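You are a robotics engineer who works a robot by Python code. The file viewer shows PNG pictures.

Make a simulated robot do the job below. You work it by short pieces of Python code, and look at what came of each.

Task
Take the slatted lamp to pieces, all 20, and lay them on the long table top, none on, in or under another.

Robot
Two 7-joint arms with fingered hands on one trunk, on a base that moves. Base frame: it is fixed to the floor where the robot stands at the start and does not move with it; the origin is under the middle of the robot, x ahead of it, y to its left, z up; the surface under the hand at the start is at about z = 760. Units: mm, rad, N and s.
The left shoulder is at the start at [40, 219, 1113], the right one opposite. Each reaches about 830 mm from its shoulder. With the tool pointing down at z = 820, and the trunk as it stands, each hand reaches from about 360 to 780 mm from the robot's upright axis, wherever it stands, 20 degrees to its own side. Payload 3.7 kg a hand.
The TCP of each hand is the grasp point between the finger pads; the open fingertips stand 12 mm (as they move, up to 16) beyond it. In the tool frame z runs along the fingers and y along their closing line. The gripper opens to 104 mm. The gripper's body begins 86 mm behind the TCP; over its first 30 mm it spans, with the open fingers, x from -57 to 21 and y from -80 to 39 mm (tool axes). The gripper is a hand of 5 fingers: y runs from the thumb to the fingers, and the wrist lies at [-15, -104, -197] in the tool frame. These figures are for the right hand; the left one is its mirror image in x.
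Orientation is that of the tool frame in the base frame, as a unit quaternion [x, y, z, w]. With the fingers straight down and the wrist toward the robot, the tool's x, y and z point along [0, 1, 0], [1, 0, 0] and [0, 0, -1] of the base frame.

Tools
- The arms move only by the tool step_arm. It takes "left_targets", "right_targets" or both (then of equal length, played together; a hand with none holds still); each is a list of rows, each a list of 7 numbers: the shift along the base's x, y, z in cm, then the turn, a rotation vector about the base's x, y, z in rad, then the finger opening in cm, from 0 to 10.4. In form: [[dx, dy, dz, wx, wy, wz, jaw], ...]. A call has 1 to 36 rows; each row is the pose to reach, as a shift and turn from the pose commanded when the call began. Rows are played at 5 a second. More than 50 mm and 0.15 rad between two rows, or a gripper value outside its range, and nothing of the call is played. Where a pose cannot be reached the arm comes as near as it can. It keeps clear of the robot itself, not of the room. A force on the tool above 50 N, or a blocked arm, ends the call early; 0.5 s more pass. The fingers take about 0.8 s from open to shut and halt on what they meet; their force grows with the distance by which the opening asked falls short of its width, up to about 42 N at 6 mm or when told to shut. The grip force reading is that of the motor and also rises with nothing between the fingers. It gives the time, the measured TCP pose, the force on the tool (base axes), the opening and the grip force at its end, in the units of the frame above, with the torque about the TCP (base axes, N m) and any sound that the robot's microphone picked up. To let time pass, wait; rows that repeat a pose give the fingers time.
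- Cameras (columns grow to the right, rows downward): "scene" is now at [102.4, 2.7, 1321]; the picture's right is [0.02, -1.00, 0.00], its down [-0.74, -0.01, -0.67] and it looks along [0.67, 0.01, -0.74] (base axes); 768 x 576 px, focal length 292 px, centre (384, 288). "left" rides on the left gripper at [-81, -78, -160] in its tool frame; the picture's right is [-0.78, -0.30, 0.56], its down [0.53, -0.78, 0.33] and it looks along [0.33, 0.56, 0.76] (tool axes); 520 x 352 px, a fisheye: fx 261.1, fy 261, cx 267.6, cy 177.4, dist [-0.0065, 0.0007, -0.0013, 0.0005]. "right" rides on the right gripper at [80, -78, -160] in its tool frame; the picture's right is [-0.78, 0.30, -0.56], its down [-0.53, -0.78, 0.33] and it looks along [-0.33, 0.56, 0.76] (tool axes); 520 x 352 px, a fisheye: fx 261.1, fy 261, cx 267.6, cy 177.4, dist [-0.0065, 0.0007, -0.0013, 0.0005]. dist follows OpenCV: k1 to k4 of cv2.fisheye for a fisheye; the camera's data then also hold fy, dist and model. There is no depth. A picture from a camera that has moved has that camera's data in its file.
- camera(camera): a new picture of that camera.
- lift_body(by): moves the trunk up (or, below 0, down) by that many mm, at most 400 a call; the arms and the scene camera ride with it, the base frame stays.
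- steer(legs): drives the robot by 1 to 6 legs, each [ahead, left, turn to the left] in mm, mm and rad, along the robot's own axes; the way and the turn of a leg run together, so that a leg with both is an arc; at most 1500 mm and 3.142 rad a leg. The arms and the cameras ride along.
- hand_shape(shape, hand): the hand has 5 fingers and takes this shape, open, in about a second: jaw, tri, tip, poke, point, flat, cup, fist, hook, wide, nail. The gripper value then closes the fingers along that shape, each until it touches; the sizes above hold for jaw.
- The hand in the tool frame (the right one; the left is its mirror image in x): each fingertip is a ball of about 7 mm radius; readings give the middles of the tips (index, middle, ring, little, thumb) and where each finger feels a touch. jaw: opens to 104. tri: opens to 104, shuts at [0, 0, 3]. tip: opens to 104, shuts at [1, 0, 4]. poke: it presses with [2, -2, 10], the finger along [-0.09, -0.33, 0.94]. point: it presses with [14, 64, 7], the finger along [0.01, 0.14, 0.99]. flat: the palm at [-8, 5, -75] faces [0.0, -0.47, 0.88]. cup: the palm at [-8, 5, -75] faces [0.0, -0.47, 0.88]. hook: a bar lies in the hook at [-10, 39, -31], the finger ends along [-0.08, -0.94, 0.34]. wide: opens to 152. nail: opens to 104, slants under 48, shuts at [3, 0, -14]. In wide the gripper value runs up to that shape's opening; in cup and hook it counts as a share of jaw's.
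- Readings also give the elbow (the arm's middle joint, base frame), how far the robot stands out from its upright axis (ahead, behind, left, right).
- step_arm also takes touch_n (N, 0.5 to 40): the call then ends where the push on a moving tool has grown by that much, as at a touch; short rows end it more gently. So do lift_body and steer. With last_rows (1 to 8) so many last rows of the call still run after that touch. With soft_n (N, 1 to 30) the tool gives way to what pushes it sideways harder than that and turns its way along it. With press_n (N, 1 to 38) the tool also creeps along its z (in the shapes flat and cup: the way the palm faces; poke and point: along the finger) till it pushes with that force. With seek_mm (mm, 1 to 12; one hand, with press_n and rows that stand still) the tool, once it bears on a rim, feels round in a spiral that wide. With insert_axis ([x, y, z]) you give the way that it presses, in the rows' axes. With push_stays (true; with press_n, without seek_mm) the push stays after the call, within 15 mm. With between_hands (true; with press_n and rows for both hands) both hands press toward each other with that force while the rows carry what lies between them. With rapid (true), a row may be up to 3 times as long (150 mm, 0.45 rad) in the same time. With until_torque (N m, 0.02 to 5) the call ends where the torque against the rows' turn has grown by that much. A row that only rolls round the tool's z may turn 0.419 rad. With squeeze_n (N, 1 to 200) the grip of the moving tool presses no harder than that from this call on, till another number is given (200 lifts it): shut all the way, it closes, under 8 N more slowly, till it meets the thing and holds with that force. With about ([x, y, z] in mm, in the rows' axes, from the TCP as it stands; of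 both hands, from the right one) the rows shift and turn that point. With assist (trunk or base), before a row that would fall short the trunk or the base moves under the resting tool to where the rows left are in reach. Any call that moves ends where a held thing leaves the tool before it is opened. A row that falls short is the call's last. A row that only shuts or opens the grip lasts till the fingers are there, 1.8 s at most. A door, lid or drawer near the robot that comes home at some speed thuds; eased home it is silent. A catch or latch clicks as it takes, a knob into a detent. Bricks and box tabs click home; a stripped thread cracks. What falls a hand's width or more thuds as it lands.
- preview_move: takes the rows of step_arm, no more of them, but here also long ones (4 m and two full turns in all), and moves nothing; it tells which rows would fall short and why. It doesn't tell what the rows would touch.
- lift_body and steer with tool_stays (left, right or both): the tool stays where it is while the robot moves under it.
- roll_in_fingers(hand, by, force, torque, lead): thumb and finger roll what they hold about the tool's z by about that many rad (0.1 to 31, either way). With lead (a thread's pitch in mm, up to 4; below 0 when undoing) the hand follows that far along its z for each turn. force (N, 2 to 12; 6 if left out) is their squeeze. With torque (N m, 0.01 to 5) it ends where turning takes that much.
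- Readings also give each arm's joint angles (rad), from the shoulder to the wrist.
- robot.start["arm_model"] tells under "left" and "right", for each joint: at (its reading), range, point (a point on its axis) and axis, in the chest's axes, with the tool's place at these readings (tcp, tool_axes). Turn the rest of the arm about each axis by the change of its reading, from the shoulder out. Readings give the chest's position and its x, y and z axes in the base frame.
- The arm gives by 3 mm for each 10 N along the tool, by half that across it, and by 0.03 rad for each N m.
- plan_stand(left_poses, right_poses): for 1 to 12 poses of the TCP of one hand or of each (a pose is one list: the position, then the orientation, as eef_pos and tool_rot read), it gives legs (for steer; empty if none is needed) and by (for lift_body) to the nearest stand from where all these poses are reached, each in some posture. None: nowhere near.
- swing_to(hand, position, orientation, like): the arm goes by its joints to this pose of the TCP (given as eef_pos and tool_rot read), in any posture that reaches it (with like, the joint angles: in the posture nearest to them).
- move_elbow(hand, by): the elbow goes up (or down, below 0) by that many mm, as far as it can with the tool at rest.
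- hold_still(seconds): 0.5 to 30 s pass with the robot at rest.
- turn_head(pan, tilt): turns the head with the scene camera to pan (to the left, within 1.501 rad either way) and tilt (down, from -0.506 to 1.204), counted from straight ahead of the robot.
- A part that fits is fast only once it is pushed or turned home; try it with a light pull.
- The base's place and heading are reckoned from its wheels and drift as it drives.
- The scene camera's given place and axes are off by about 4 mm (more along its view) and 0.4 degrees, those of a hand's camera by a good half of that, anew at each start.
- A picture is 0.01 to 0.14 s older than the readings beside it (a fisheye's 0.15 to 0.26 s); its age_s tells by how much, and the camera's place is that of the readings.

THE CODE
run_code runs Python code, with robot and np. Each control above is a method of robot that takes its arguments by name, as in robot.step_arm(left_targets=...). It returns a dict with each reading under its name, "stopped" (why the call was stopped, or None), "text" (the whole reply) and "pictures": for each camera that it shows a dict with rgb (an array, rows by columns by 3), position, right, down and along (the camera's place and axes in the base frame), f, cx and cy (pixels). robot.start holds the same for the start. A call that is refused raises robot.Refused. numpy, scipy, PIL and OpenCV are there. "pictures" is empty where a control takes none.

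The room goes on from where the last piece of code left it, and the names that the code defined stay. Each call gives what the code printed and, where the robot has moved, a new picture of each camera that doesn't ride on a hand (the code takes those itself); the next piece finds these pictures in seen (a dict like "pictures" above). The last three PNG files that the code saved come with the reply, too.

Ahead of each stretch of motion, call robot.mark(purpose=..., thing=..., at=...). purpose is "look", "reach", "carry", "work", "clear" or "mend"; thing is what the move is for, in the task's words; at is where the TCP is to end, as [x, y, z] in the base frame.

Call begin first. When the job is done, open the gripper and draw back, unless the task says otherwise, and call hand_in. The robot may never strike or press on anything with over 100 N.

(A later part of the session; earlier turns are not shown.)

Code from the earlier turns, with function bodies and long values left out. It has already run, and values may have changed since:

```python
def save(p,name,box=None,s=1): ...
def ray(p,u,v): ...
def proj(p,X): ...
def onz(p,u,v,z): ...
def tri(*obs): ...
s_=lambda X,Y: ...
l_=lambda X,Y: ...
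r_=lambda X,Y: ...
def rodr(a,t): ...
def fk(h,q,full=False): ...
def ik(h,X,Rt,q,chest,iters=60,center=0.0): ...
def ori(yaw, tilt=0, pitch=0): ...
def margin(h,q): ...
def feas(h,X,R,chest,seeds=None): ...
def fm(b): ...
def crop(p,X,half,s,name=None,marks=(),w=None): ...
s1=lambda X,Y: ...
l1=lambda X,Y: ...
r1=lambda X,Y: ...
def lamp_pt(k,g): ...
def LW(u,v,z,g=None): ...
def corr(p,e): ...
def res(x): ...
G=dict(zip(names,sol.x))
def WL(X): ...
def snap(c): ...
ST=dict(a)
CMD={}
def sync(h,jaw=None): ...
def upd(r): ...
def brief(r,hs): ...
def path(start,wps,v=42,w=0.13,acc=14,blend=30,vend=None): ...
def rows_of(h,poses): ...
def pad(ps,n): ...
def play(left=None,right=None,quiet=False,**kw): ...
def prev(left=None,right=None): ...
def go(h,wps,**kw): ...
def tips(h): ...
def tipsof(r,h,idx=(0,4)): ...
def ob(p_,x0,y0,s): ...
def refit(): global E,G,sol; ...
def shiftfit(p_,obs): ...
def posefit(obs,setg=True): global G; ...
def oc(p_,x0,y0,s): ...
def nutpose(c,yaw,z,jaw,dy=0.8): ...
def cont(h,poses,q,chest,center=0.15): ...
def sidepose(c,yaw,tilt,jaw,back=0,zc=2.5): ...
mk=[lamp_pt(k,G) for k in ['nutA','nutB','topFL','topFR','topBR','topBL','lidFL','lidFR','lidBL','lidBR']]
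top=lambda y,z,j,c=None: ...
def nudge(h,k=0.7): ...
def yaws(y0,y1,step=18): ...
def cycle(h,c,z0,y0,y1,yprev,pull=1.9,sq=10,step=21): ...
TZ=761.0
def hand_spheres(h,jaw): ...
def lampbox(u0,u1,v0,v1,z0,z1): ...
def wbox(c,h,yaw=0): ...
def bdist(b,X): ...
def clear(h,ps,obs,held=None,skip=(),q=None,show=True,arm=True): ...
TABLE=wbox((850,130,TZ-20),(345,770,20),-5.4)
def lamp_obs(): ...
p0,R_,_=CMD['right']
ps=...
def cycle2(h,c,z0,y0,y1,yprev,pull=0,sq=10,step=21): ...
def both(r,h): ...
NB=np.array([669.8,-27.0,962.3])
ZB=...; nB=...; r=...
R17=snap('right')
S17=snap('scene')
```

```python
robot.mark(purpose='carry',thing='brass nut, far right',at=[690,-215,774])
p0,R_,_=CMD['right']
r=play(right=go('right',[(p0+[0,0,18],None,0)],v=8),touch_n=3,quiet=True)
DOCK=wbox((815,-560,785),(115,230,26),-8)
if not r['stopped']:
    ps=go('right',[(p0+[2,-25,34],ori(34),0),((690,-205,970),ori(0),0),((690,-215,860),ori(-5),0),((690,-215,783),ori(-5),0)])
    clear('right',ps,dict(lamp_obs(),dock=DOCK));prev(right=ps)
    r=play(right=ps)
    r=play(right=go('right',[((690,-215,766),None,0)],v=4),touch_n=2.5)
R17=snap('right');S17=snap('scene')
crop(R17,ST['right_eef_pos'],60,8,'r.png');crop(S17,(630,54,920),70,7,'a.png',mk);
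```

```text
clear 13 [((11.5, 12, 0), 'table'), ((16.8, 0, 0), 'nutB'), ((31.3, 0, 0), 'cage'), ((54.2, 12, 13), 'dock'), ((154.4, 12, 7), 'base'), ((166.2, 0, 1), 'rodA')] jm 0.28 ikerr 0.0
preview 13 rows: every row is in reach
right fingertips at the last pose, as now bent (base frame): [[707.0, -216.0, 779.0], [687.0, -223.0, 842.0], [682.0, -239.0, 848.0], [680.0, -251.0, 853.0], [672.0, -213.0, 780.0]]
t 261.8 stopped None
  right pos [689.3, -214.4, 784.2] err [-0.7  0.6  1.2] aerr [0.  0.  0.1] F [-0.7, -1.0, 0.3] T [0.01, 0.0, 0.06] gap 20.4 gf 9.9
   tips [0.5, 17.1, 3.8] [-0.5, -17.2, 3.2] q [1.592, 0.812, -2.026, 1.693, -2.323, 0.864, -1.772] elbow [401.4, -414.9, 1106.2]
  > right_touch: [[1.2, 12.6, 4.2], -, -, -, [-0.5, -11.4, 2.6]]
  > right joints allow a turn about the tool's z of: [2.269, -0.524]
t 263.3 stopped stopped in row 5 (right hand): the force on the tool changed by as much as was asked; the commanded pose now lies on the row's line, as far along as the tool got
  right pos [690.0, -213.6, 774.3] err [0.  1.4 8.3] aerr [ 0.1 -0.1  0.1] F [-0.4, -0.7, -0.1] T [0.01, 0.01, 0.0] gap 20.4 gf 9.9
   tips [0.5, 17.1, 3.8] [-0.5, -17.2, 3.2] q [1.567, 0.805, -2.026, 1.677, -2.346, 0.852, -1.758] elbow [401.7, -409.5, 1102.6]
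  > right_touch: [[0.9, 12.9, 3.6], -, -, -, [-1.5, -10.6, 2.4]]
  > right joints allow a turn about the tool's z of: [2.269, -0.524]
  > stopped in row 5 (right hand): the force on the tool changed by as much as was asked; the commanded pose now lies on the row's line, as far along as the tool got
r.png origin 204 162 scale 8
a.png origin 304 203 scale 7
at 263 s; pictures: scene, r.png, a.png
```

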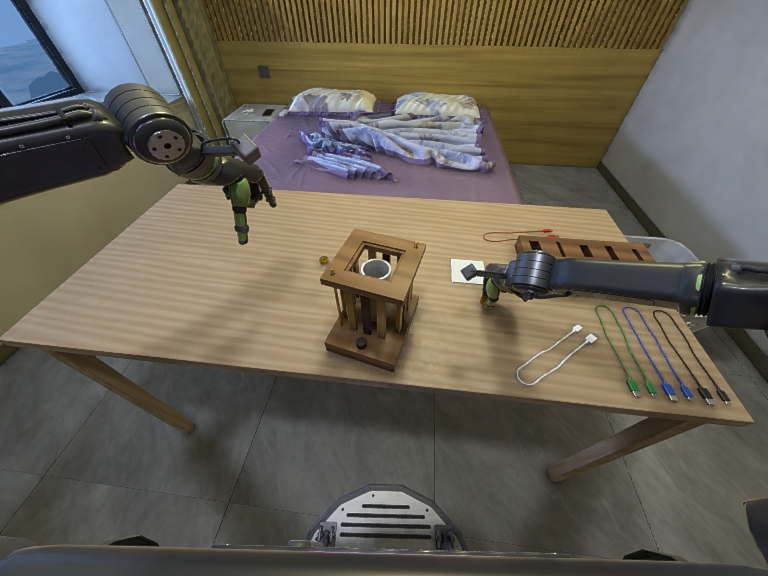

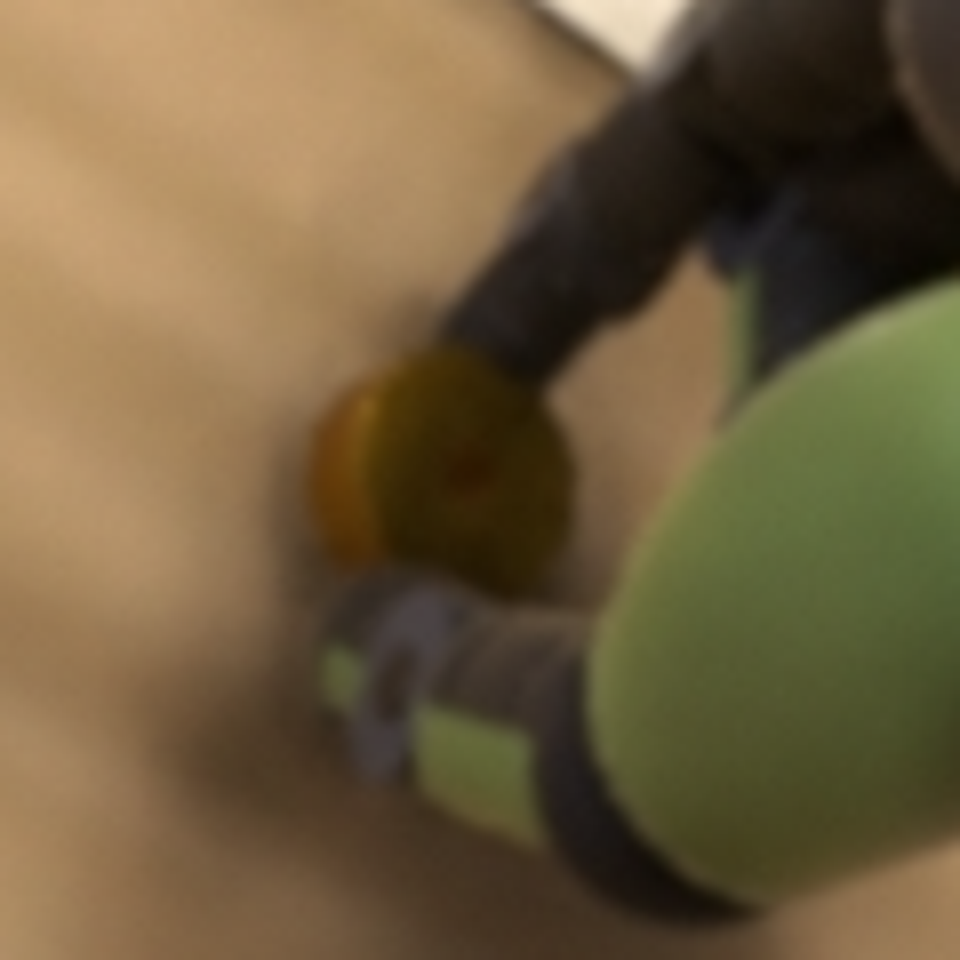

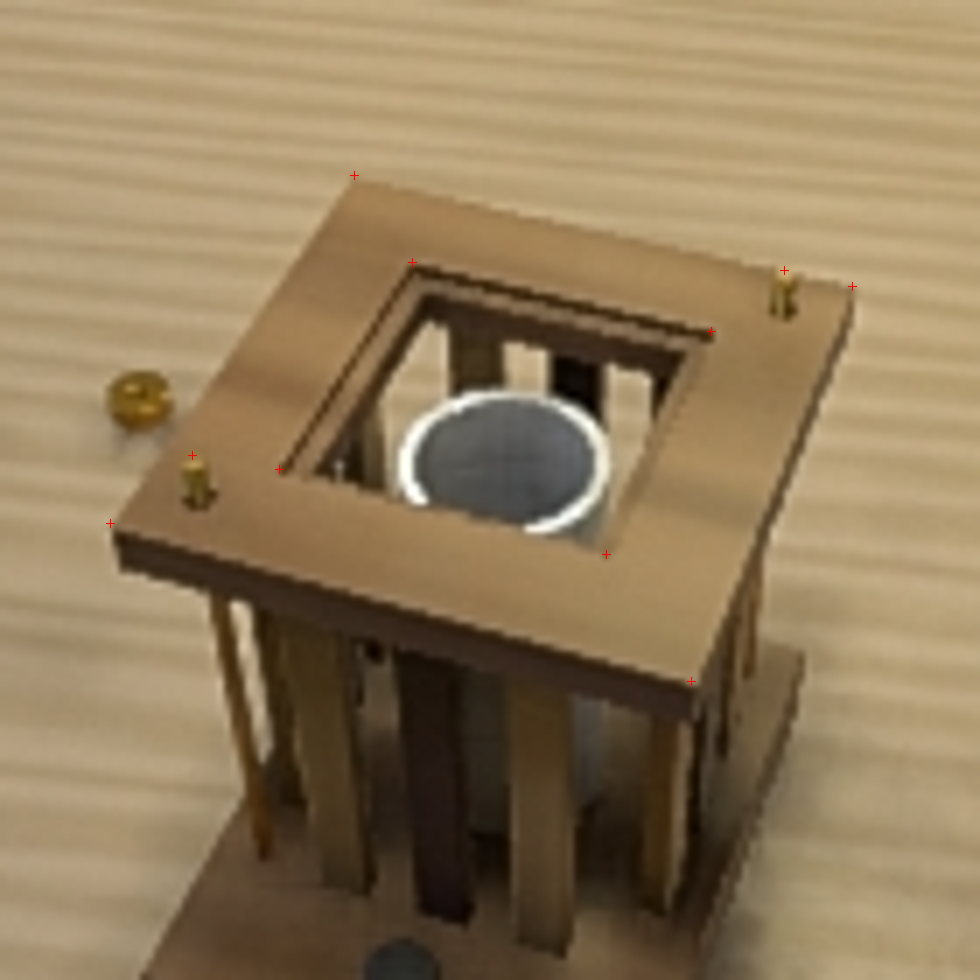

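```python
p0,R_,_=CMD['right']
robot.mark(purpose='clear',thing='brass nut, far right',at=[660,-170,990])
ps=[(p0+[0,0,0.5],R_,38)]+path((p0+[0,0,0.5],R_,38),[(p0+[0,0,55],None,50),((660,-170,990),ori(0),80)])
play(right=ps,quiet=True)
FY=G['yaw'];FG=LW(-57.6,0,950)
robot.mark(purpose='reach',thing='top frame',at=list(FG))
r=upd(robot.hand_shape(shape='tri',hand='left'));nudge('left');CMD['left'][2]=104
ps=go('left',[(FG+[5,25,62],ori(FY),56),(FG+[0,0,40],ori(FY),54),(FG+[0,0,22],ori(FY),54)])
clear('left',ps,lamp_obs())
r=play(left=ps+[ps[-1]]*2)
L18=snap('left');S18=snap('scene')
crop(L18,FG+[30,0,0],130,4,'l.png',mk+tipsof(r,'left',(0,1,4)));
```

```text
clear 9 [((7.0, 8, 0), 'cage'), ((44.3, 4, 4), 'rodA'), ((72.5, 8, 1), 'nutB'), ((168.5, 8, 0), 'base'), ((200.5, 8, 0), 'table')] jm 0.43 ikerr 0.0
t 271.0 stopped None
  left pos [578.5, 68.3, 971.3] err [ 1.1  0.1 -0.7] aerr [ 0.   0.  -0.1] F [-0.4, 0.0, -0.5] T [-0.01, -0.04, 0.01] gap 54.2 gf 0.0
   tips [-9.0, 33.3, 4.3] [0.5, -34.6, 2.7] q [2.072, 0.557, -1.927, 2.087, 1.255, -1.07, 1.337] elbow [415.2, 395.6, 1242.0]
  > left_mean force: [-0.01, -0.29, -0.03]
  > right_mean force: [-0.12, -0.06, 0.14]
  > left joints allow a turn about the tool's z of: [3.665, -2.618]
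l.png origin 139 79 scale 4
at 271 s; pictures: scene, l.png
```

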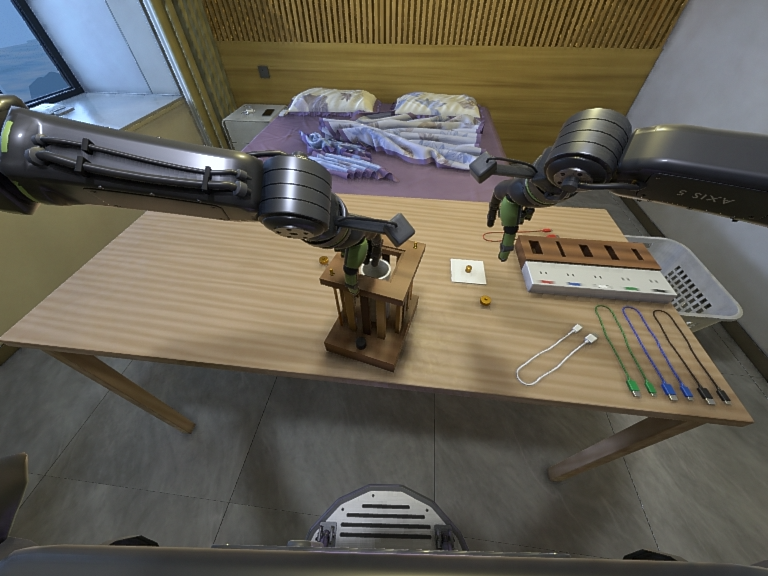

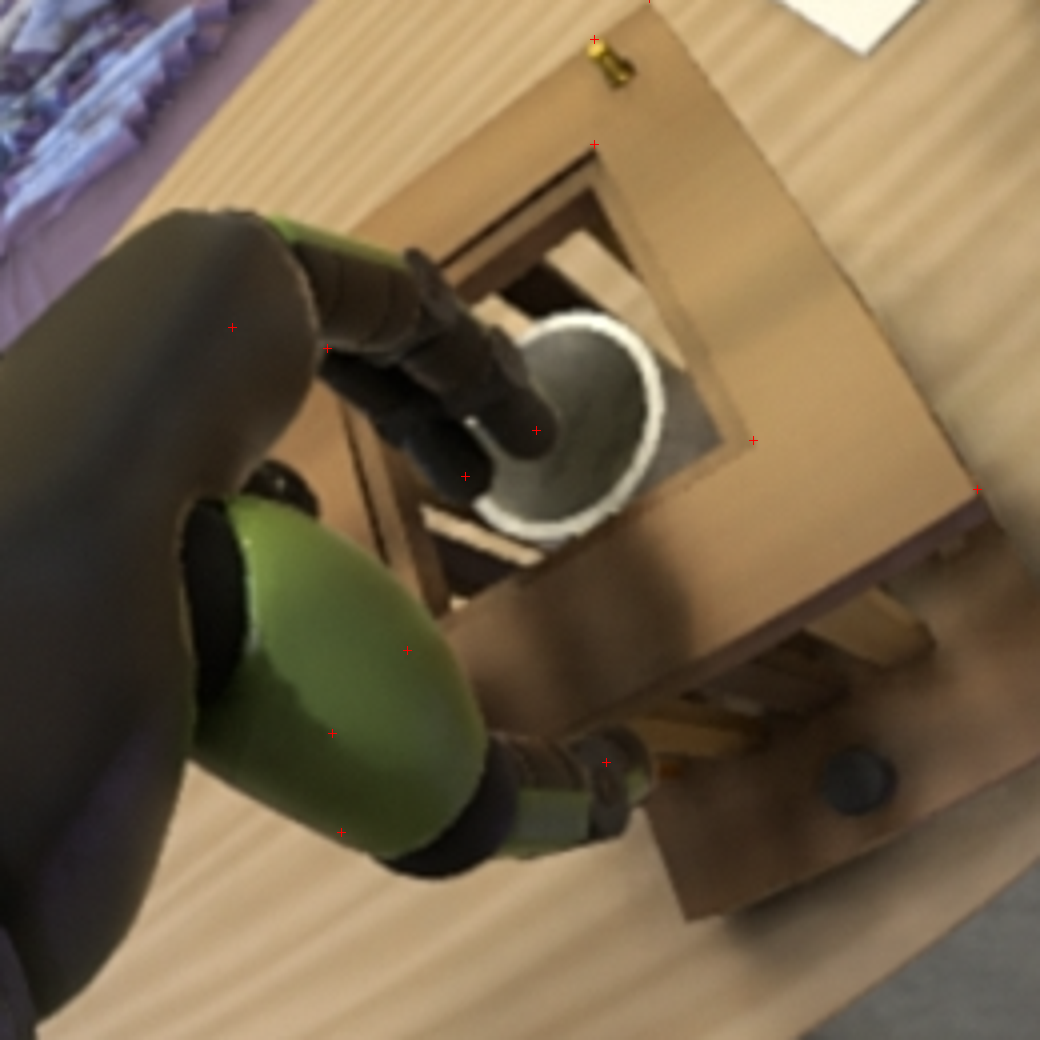

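```python
nudge('left')
FG=FG+[-0.4,0,0]
r=play(left=go('left',[(FG,ori(FY),52)],v=8),touch_n=4)
if not r['stopped']:
    r=play(left=[(FG,ori(FY),44),(FG,ori(FY),0)],squeeze_n=22);print(r['left_fingertips'])
    robot.mark(purpose='carry',thing='top frame',at=[675,688,773])
    r=play(left=go('left',[(FG+[0,0,14],None,0)],v=3),touch_n=6)
L18=snap('left');S18=snap('scene');R18=snap('right')
crop(L18,FG+[30,0,0],130,4,'l.png',mk);crop(S18,(630,54,890),75,7,'a.png',mk);save(R18,'r.png',(0,30,260,330),3)
```

```text
t 272.3 stopped None
  left pos [576.7, 69.1, 950.1] err [-0.3  0.9  0.1] aerr [ 0.   0.  -0.1] F [0.1, -0.4, -0.4] T [0.0, 0.0, 0.0] gap 52.9 gf 0.1
   tips [-8.4, 33.2, 3.2] [0.5, -34.6, 2.7] q [2.028, 0.553, -1.948, 2.105, 1.18, -1.063, 1.384] elbow [422.8, 395.5, 1229.2]
  > left joints allow a turn about the tool's z of: [3.665, -2.443]
t 274.2 stopped None
  left pos [576.8, 69.3, 950.4] err [-0.2  1.1  0.4] aerr [ 0.   0.  -0.1] F [0.1, -0.2, 0.2] T [-0.04, -0.08, -0.03] gap 31.9 gf 22.1
   tips [-9.8, 24.1, 4.4] [-1.3, -23.7, 3.0] q [2.028, 0.555, -1.948, 2.107, 1.182, -1.063, 1.382] elbow [422.8, 395.5, 1229.2]
  > left_mean force: [0.25, -0.04, 0.13]
  > left_touch: [[-9.2, 18.4, 4.2], [8.9, 18.2, 4.5], -, -, [-1.1, -19.3, 3.2]]
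  > right_mean force: [0.04, -0.05, 0.05]
  > left joints allow a turn about the tool's z of: [3.665, -2.443]
[[-9.8, 24.1, 4.4], [8.0, 23.2, 3.7], [24.9, -7.0, -60.6], [36.3, -7.0, -67.7], [-1.3, -23.7, 3.0]]
t 275.7 stopped None
  left pos [576.8, 68.7, 962.9] err [-0.2  0.5 -1.1] aerr [ 0.   0.2 -0.2] F [0.0, 1.3, -1.9] T [0.02, 0.07, 0.05] gap 31.0 gf 22.0
   tips [-9.8, 24.1, 4.4] [-1.3, -23.7, 3.0] q [2.049, 0.557, -1.927, 2.094, 1.229, -1.075, 1.354] elbow [420.8, 395.7, 1232.5]
  > left_touch: [[-9.0, 19.0, 4.1], [7.9, 18.3, 4.5], -, -, [-1.0, -18.2, 3.2]]
  > left joints allow a turn about the tool's z of: [3.665, -2.443]
l.png origin 133 75 scale 4
a.png origin 299 208 scale 7
at 276 s; pictures: scene, l.png, a.png, r.png
```

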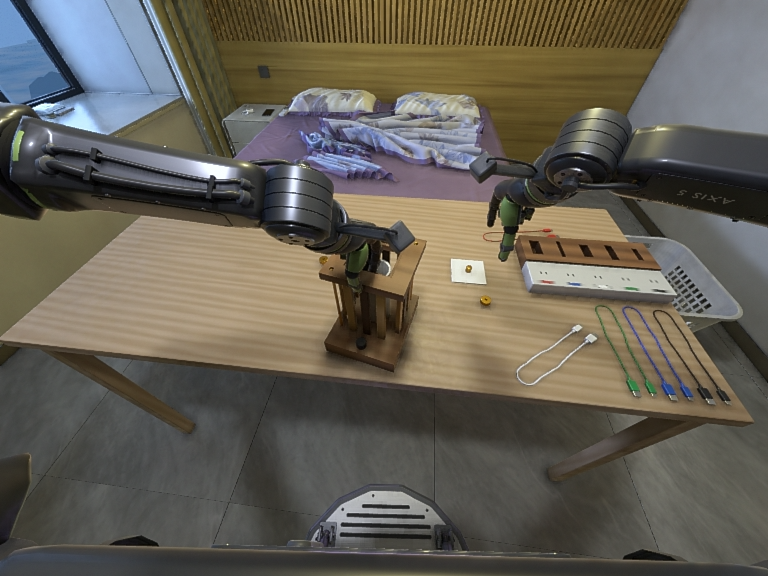

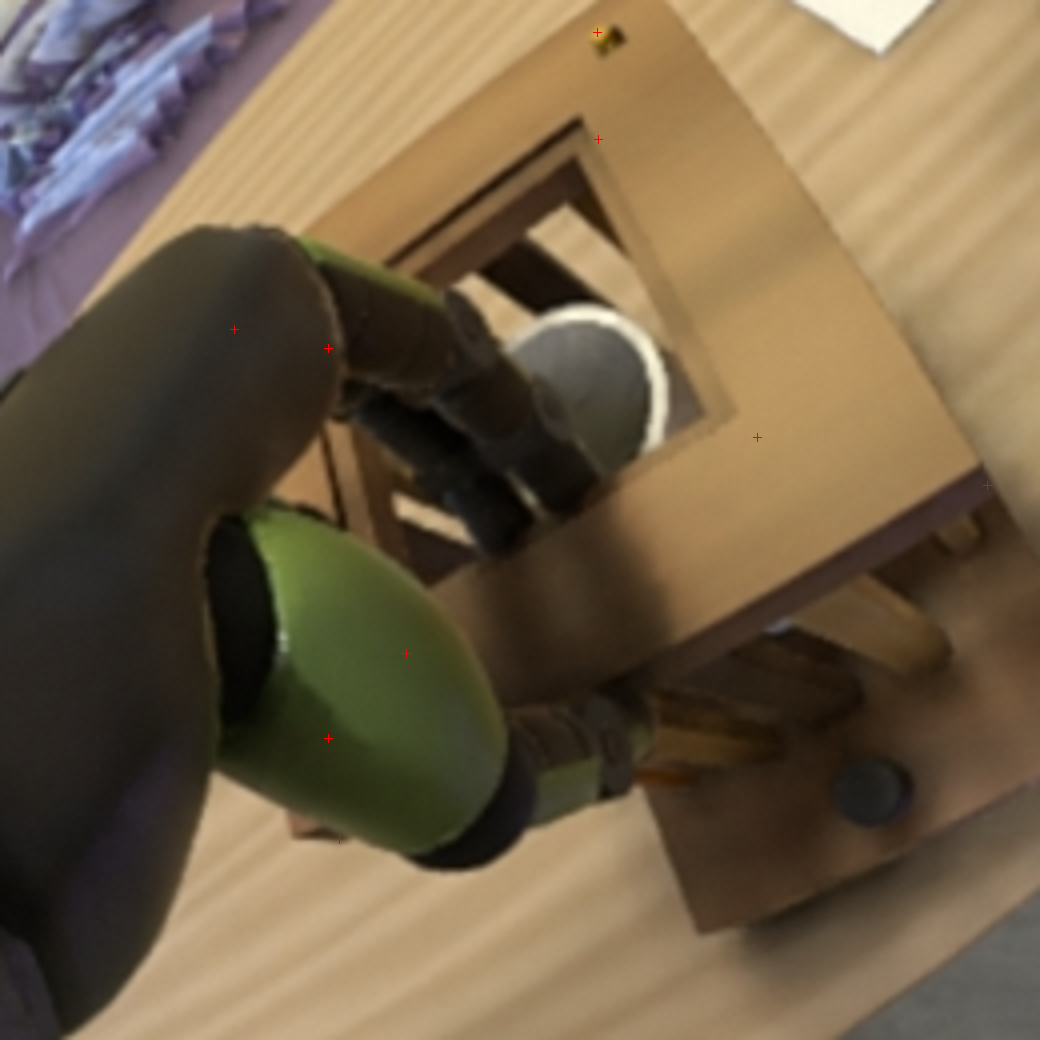

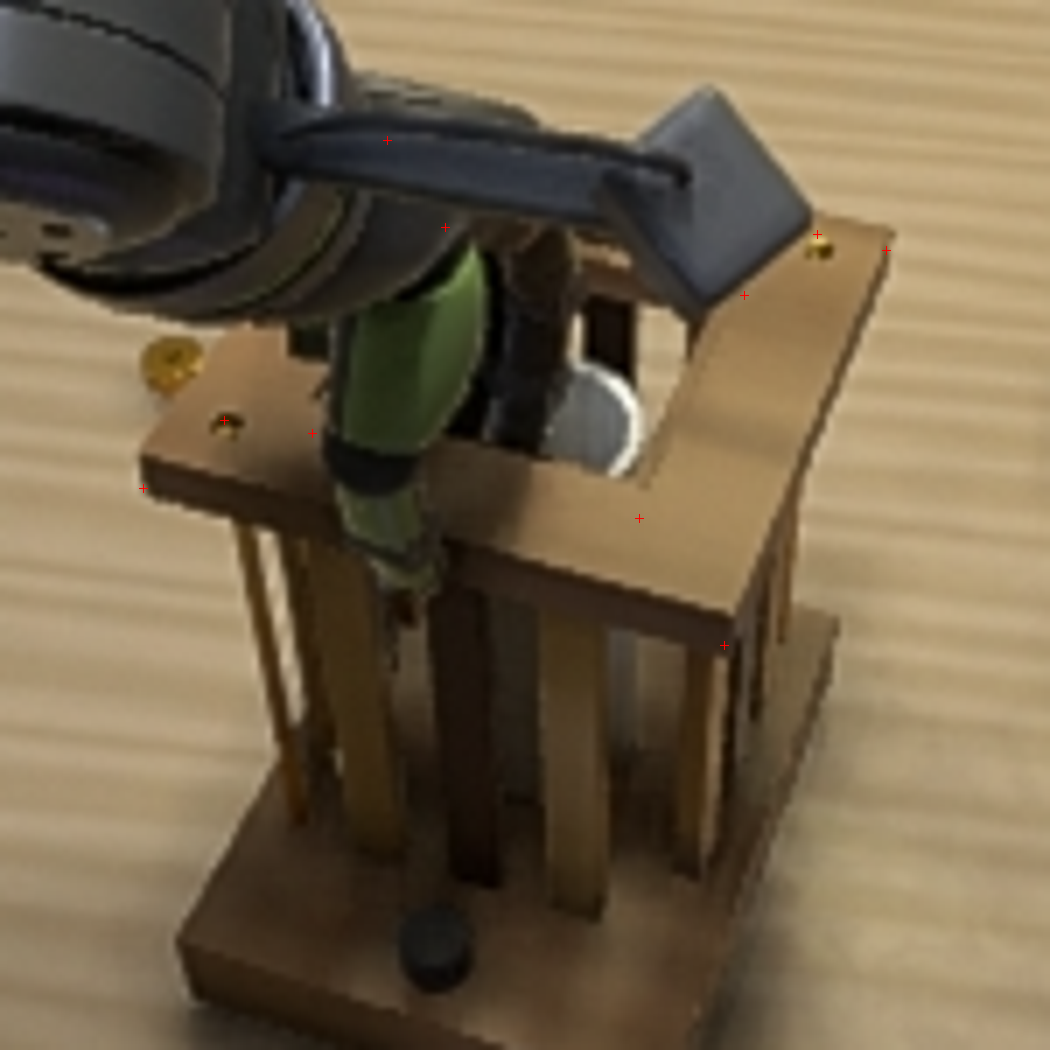

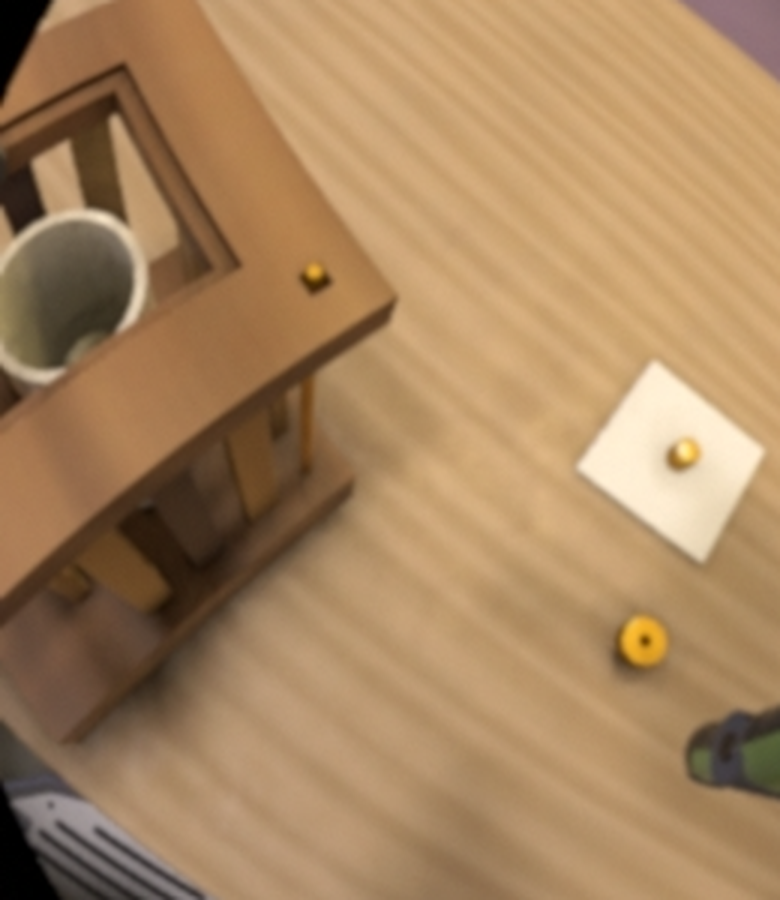

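```python
r=play(left=go('left',[(FG+[0,0,38],None,0)],v=6),touch_n=4,quiet=True)
print(r['stopped'],r['left_contact_force'])
S18=snap('scene');crop(S18,(630,54,890),75,7,'a.png')
FP=np.array([672,688,784.])
held=np.array([(x,57.6+y,3,8) for x in (-72,0,72) for y in (-72,0,72)])
ps=go('left',[(FG+[2,30,52],ori(FY+3),0),((620,480,985),ori(45),0),(FP+[0,0,70],ori(84.6),0),(FP,ori(84.6),0)])
clear('left',ps,lamp_obs(),held=held);prev(left=ps)
```

```text
None [0.2, 0.3, -1.6]
a.png origin 299 208 scale 7
clear 20 [((12.0, 19, 'held'), 'table'), ((14.2, 0, 'held'), 'nutB'), ((28.5, 3, 'held'), 'rodA'), ((28.7, 0, 'held'), 'cage'), ((190.2, 0, 'held'), 'base')] jm 0.37 ikerr 0.0
preview 20 rows: every row is in reach
left fingertips at the last pose, as now bent (base frame): [[683.0, 712.0, 780.0], [666.0, 713.0, 780.0], [646.0, 686.0, 850.0], [635.0, 687.0, 855.0], [671.0, 665.0, 781.0]]
at 277 s; pictures: scene, a.png
```

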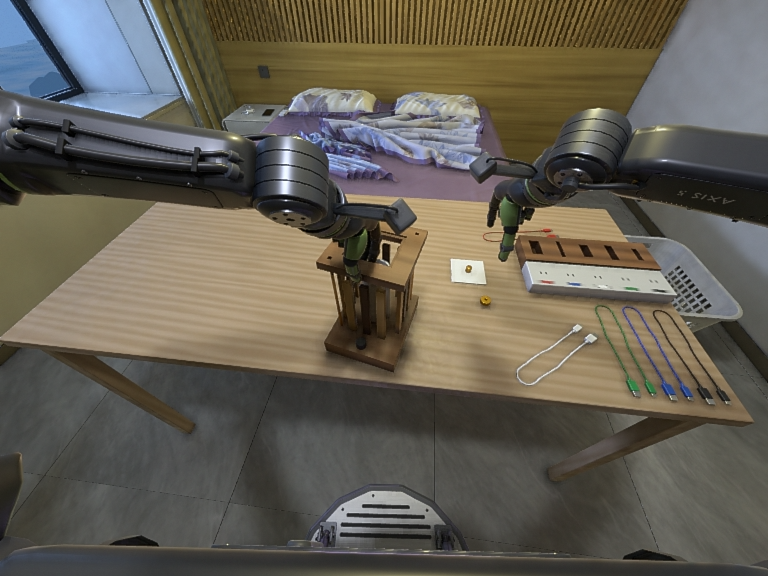

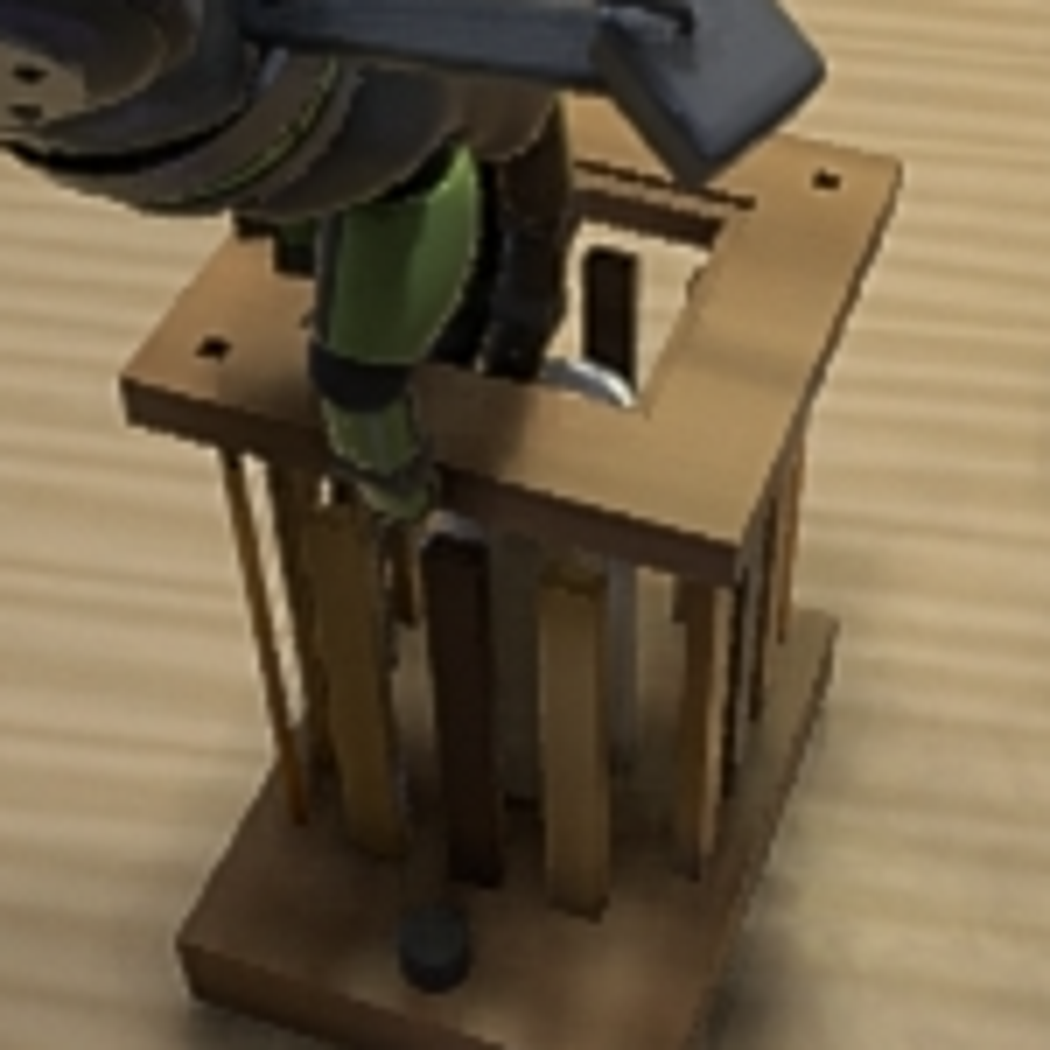

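```python
r=play(left=ps)
if not r['stopped']:
    r=play(left=go('left',[(FP+[0,0,-16],None,0)],v=4),touch_n=4)
L19=snap('left');S19=snap('scene');R19=snap('right')
save(L19,'l.png',None,2);crop(S19,(630,54,890),75,7,'a.png');save(R19,'r.png',(0,0,200,280),4)
```

```text
t 282.3 stopped None
  left pos [673.4, 687.1, 784.5] err [ 1.4 -0.9  0.5] aerr [-0.1 -0.2 -0.3] F [0.5, 0.0, -1.0] T [-0.1, 0.03, -0.01] gap 31.2 gf 21.9
   tips [-8.3, 24.4, 2.8] [0.2, -24.7, 2.9] q [1.422, 0.841, -1.974, 0.522, 1.3, -1.021, 1.41] elbow [390.6, 465.7, 1072.5]
  > left_touch: [[-8.0, 18.5, 2.5], [9.5, 18.1, 3.6], -, -, [-0.1, -18.7, 2.5]]
  > left joints allow a turn about the tool's z of: [0.873, 0.0]
t 283.8 stopped stopped in row 4 (left hand): the force on the tool changed by as much as was asked; the commanded pose now lies on the row's line, as far along as the tool got
  left pos [672.9, 688.8, 772.3] err [0.9 0.8 4.3] aerr [ 0.2 -0.1 -0.1] F [-0.7, -0.6, -0.3] T [0.07, -0.04, 0.02] gap 31.2 gf 22.3
   tips [-8.1, 23.3, 3.0] [0.2, -24.7, 2.9] q [1.382, 0.815, -1.957, 0.469, 1.307, -0.998, 1.398] elbow [394.2, 459.6, 1061.8]
  > left_touch: [[-7.4, 18.8, 3.5], [8.8, 18.8, 3.7], -, -, [0.0, -19.1, 3.2]]
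  > left joints allow a turn about the tool's z of: [0.873, 0.0]
  > stopped in row 4 (left hand): the force on the tool changed by as much as was asked; the commanded pose now lies on the row's line, as far along as the tool got
a.png origin 299 209 scale 7
at 284 s; pictures: scene, l.png, a.png, r.png
```

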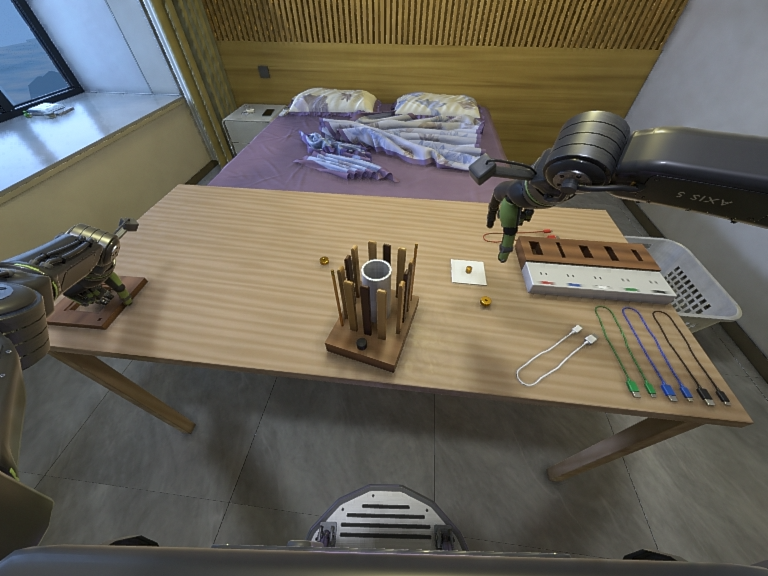

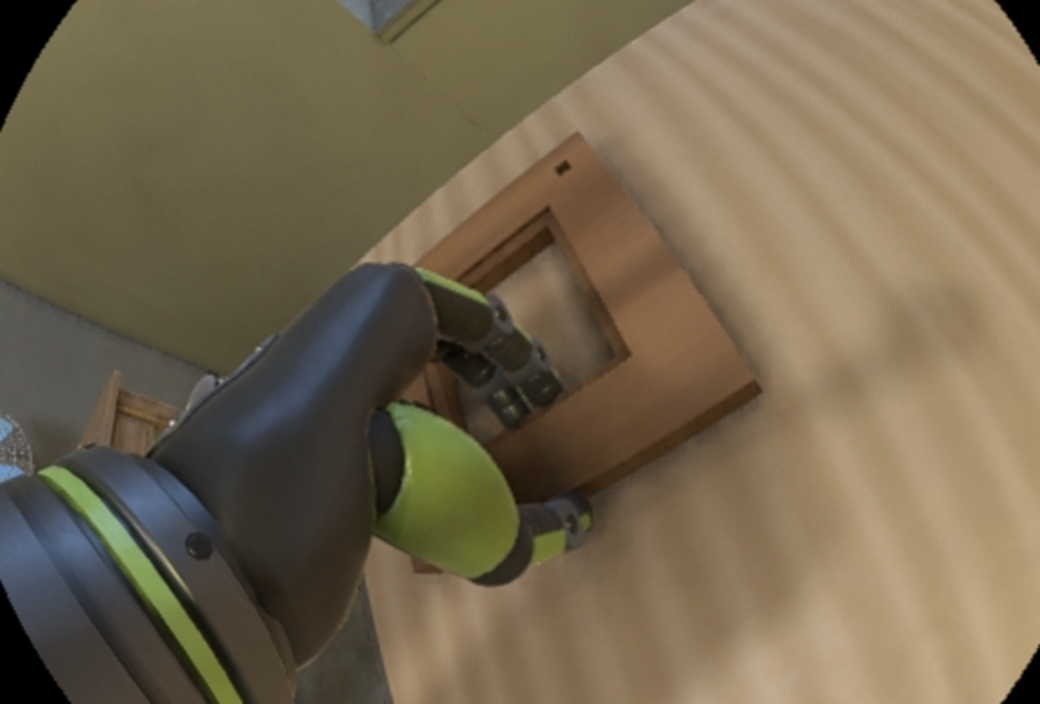

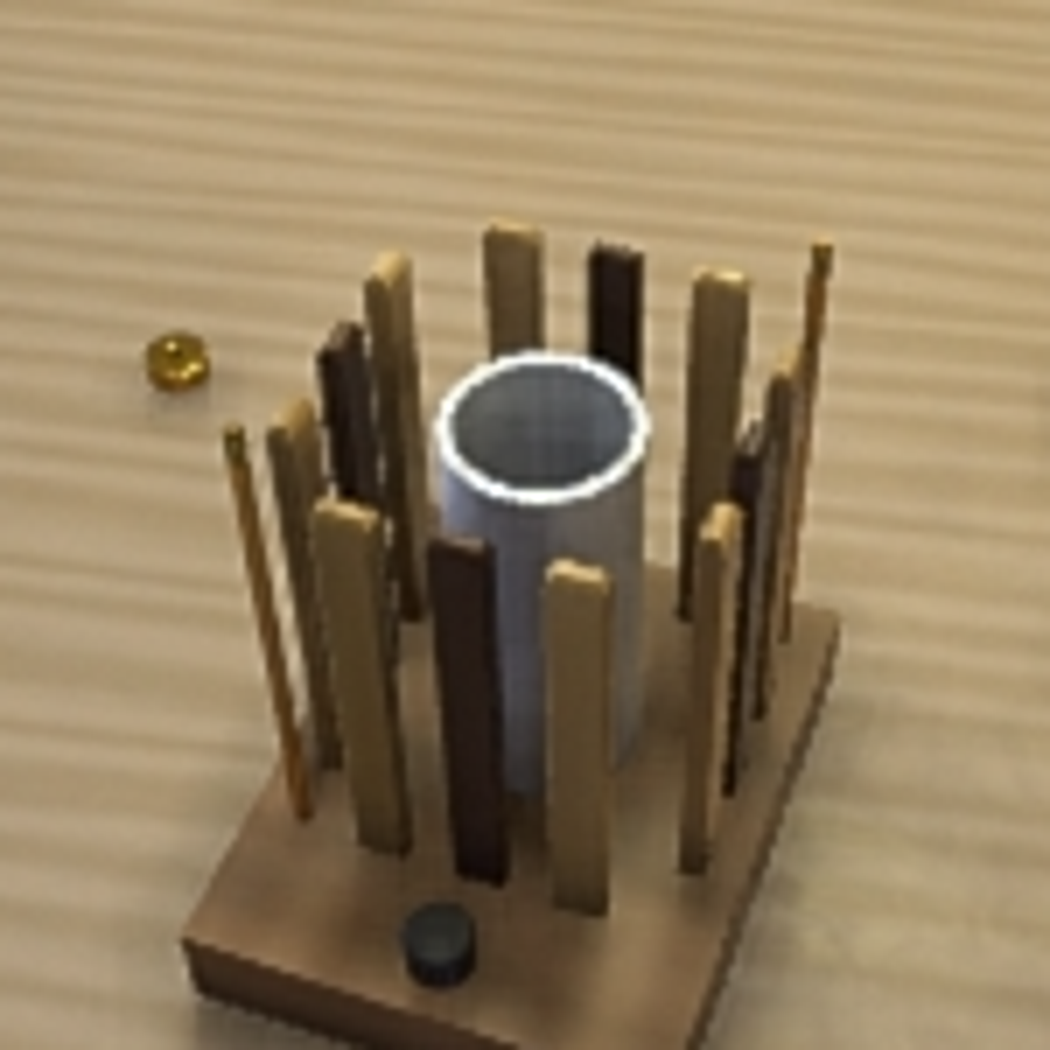

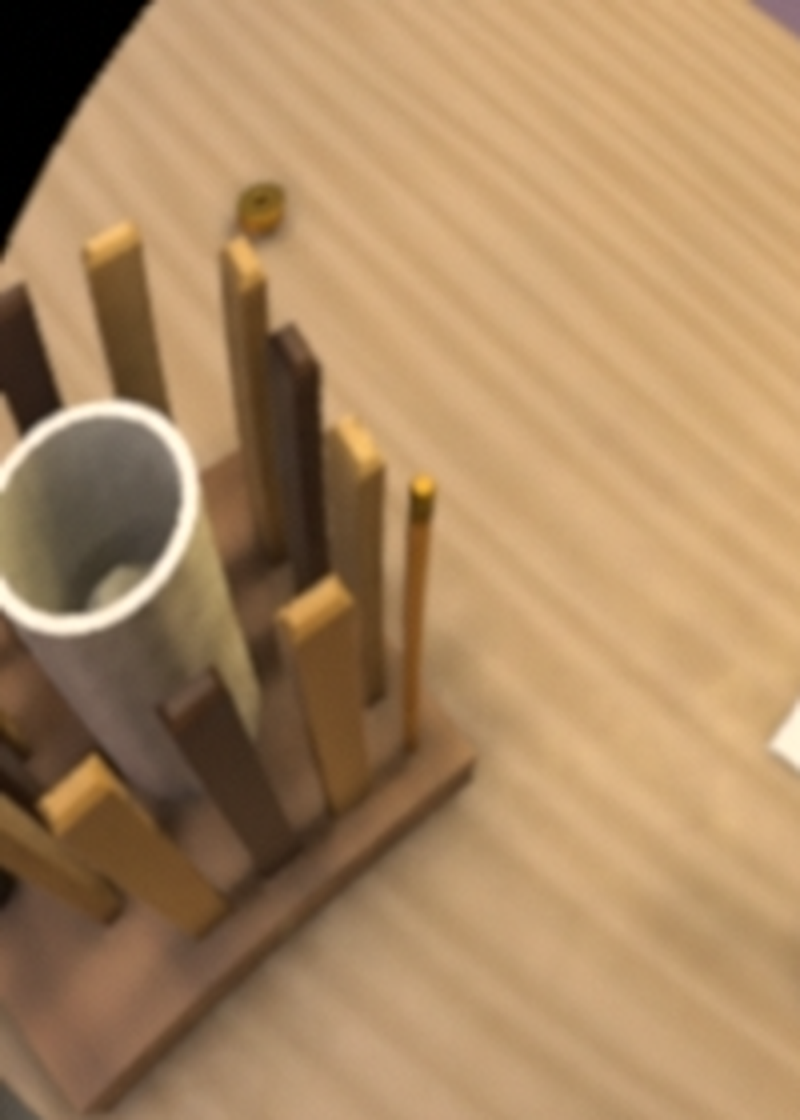

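```python
p0,R_,_=CMD['left']
robot.mark(purpose='clear',thing='top frame',at=[640,400,980])
ps=[(p0+[0,0,0.5],R_,52)]+path((p0+[0,0,0.5],R_,52),[(p0+[0,0,55],None,56),((650,560,920),ori(40),80),((630,380,990),ori(-20),104)])
play(left=ps,quiet=True)
o=oc(S19,299,209,7);q_=oc(R19,0,0,4)
for nme,a_,b_ in [('B+',o(514,229),q_(244,258)),('B0',o(616,249),q_(296,347)),('B-',o(721,276),q_(358,443)),('R+',o(786,361),q_(318,606)),('R0',o(753,432),q_(190,698)),('R-',o(722,520),q_(77,790)),('L+',o(389,267),q_(112,241)),('rodB',o(822,245),q_(422,484)),('tube',o(543,429),q_(92,516))]:
    X,e=tri(a_,b_);print(nme,WL(X),e)
for nme,a_ in [('F+',o(349,511)),('F0',o(461,542)),('F-',o(579,574)),('L0',o(342,337)),('L-',o(294,415)),('rodA',o(233,430))]:
    print(nme,WL(onz(*a_,946 if nme!='rodA' else 964)))
for XY in [(46,800),(97,757),(60,826),(109,785),(280,612),(335,576),(295,637),(351,597)]:print(WL(onz(*q_(*XY),945)))
```

```text
B+ [ 61.2  32.1 944.7] [0.8, 0.8]
B0 [ 6.100e+01 -1.000e-01  9.454e+02] [0.1, 0.1]
B- [ 61.1 -31.7 944.6] [0.3, 0.3]
R+ [ 33.7 -59.1 943.7] [0.2, 0.2]
R0 [ 3.000e-01 -5.970e+01  9.472e+02] [0.2, 0.2]
R- [-30.  -59.8 944.9] [1.0, 1.0]
L+ [ 33.4  59.8 944.1] [0.5, 0.5]
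rodB [ 60.1 -59.6 965.1] [1.1, 1.1]
tube [1.500e+00 7.000e-01 9.276e+02] [0.4, 0.4]
F+ [-60.6  29.6 946. ]
F0 [-60.8  -1.4 946. ]
F- [-60.9 -33.1 946. ]
L0 [-9.00e-01  5.86e+01  9.46e+02]
L- [-33.4  57.9 946. ]
rodA [-59.7  60.2 964. ]
[-36.7 -56.1 945. ]
[-22.7 -56.2 945. ]
[-36.8 -62.1 945. ]
[-23.5 -62.4 945. ]
[ 26.  -55.6 945. ]
[ 40.1 -56.  945. ]
[ 25.7 -62.1 945. ]
[ 40.4 -62.1 945. ]
at 290 s; pictures: scene
```

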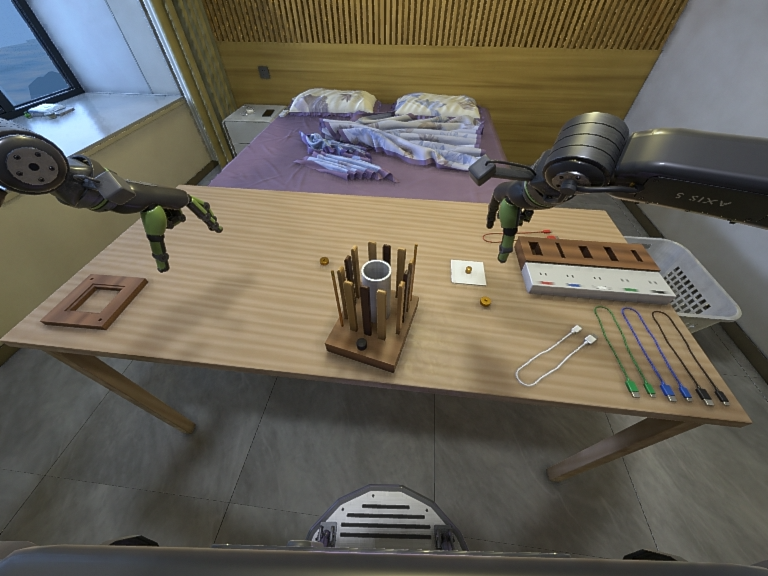

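```python
SL={}
for s_n,sg in (('F',-1),('B',1)):
    for k,v in (('+',32),('0',0),('-',-32)):SL[s_n+k]=(sg*60,v,'u')
for s_n,sg in (('R',-1),('L',1)):
    for k,u in (('+',32),('0',0),('-',-32)):SL[s_n+k]=(u,sg*60,'v')
standing=set(SL);RODS={'rodA':(-60,60),'rodB':(60,-60)};MORE={}
def obs_now(excl=()):
    o=dict(table=TABLE,base=lampbox(-111,77,-77,77,TZ,793),dock=DOCK)
    for k in standing:
        u,v,n=SL[k];a_,b_=(3.5,7.5) if n=='u' else (7.5,3.5);o[k]=lampbox(u-a_,u+a_,v-b_,v+b_,793,945.5)
    for k,(u,v) in RODS.items():o[k]=lampbox(u-3,u+3,v-3,v+3,793,965.5)
    o.update(MORE)
    return {k:v for k,v in o.items() if k not in excl}
TG=LW(0.5,0.3,921.5);ty=G['yaw']+45
nudge('right')
ps=go('right',[(TG+[5,-30,85],ori(ty),78),(TG+[0,0,62],ori(ty),76),(TG+[0,0,36],ori(ty),76)])
ps2=path(ps[-1],[(TG,None,74)],v=9)
TP=np.array([838,-35,900.])
ps3=path((TG,ori(ty),60),[(TG+[0,0,178],None,60),((790,-10,1100),ori(15),60),(TP+[0,0,130],ori(10),60),(TP,ori(10),60)],blend=15)
held=np.array([(0,0,z,30) for z in (20,60,105)])
_,q=clear('right',ps+ps2,obs_now());clear('right',ps3,obs_now(),held=held,q=q);prev(right=ps+ps2+ps3)
robot.mark(purpose='reach',thing='white tube (diffuser)',at=list(TG))
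r=play(right=ps+[ps[-1]]*2)
R20=snap('right')
ring=[LW(30*np.cos(t),30*np.sin(t),928.5) for t in np.arange(8)*np.pi/4]
tops=lambda:[LW(SL[k][0],SL[k][1],945) for k in standing]+[LW(u,v,965) for u,v in RODS.values()]
crop(R20,TG,130,4,'r.png',ring+tops()+tips('right'));
```

```text
clear 14 [((5.8, 13, 6), 'R-'), ((6.0, 13, 6), 'F-'), ((9.8, 13, 2), 'L+'), ((10.7, 11, 1), 'B+'), ((18.5, 13, 10), 'B-'), ((19.7, 13, 12), 'B0')] jm 0.63 ikerr 0.0
clear 16 [((4.0, 15, 'held'), 'table'), ((8.2, 0, 'held'), 'base'), ((13.6, 0, 5), 'R-'), ((13.8, 0, 5), 'F-'), ((15.9, 0, 1), 'B+'), ((16.1, 0, 1), 'L+')] jm 0.29 ikerr 0.0
preview 30 rows: every row is in reach
right fingertips at the last pose, as now bent (base frame): [[883.0, -27.0, 896.0], [835.0, -45.0, 947.0], [834.0, -61.0, 956.0], [836.0, -73.0, 962.0], [790.0, -44.0, 897.0]]
t 292.6 stopped None
  right pos [631.1, 49.4, 957.0] err [-1.5 -0.6 -0.5] aerr [-0.2  0.1 -0. ] F [0.2, -0.6, 0.3] T [0.02, 0.05, 0.01] gap 79.2 gf 0.0
   tips [-0.5, 45.1, 3.8] [-0.3, -46.1, 3.8] q [1.868, 0.365, -1.794, 1.765, -1.888, 1.045, -2.056] elbow [458.9, -288.8, 1197.2]
  > left_mean force: [-0.01, 0.0, -0.44]
  > right_mean force: [0.06, -0.05, -0.07]
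  > right joints allow a turn about the tool's z of: [2.269, -0.524]
r.png origin 111 99 scale 4
at 293 s; pictures: scene, r.png
```

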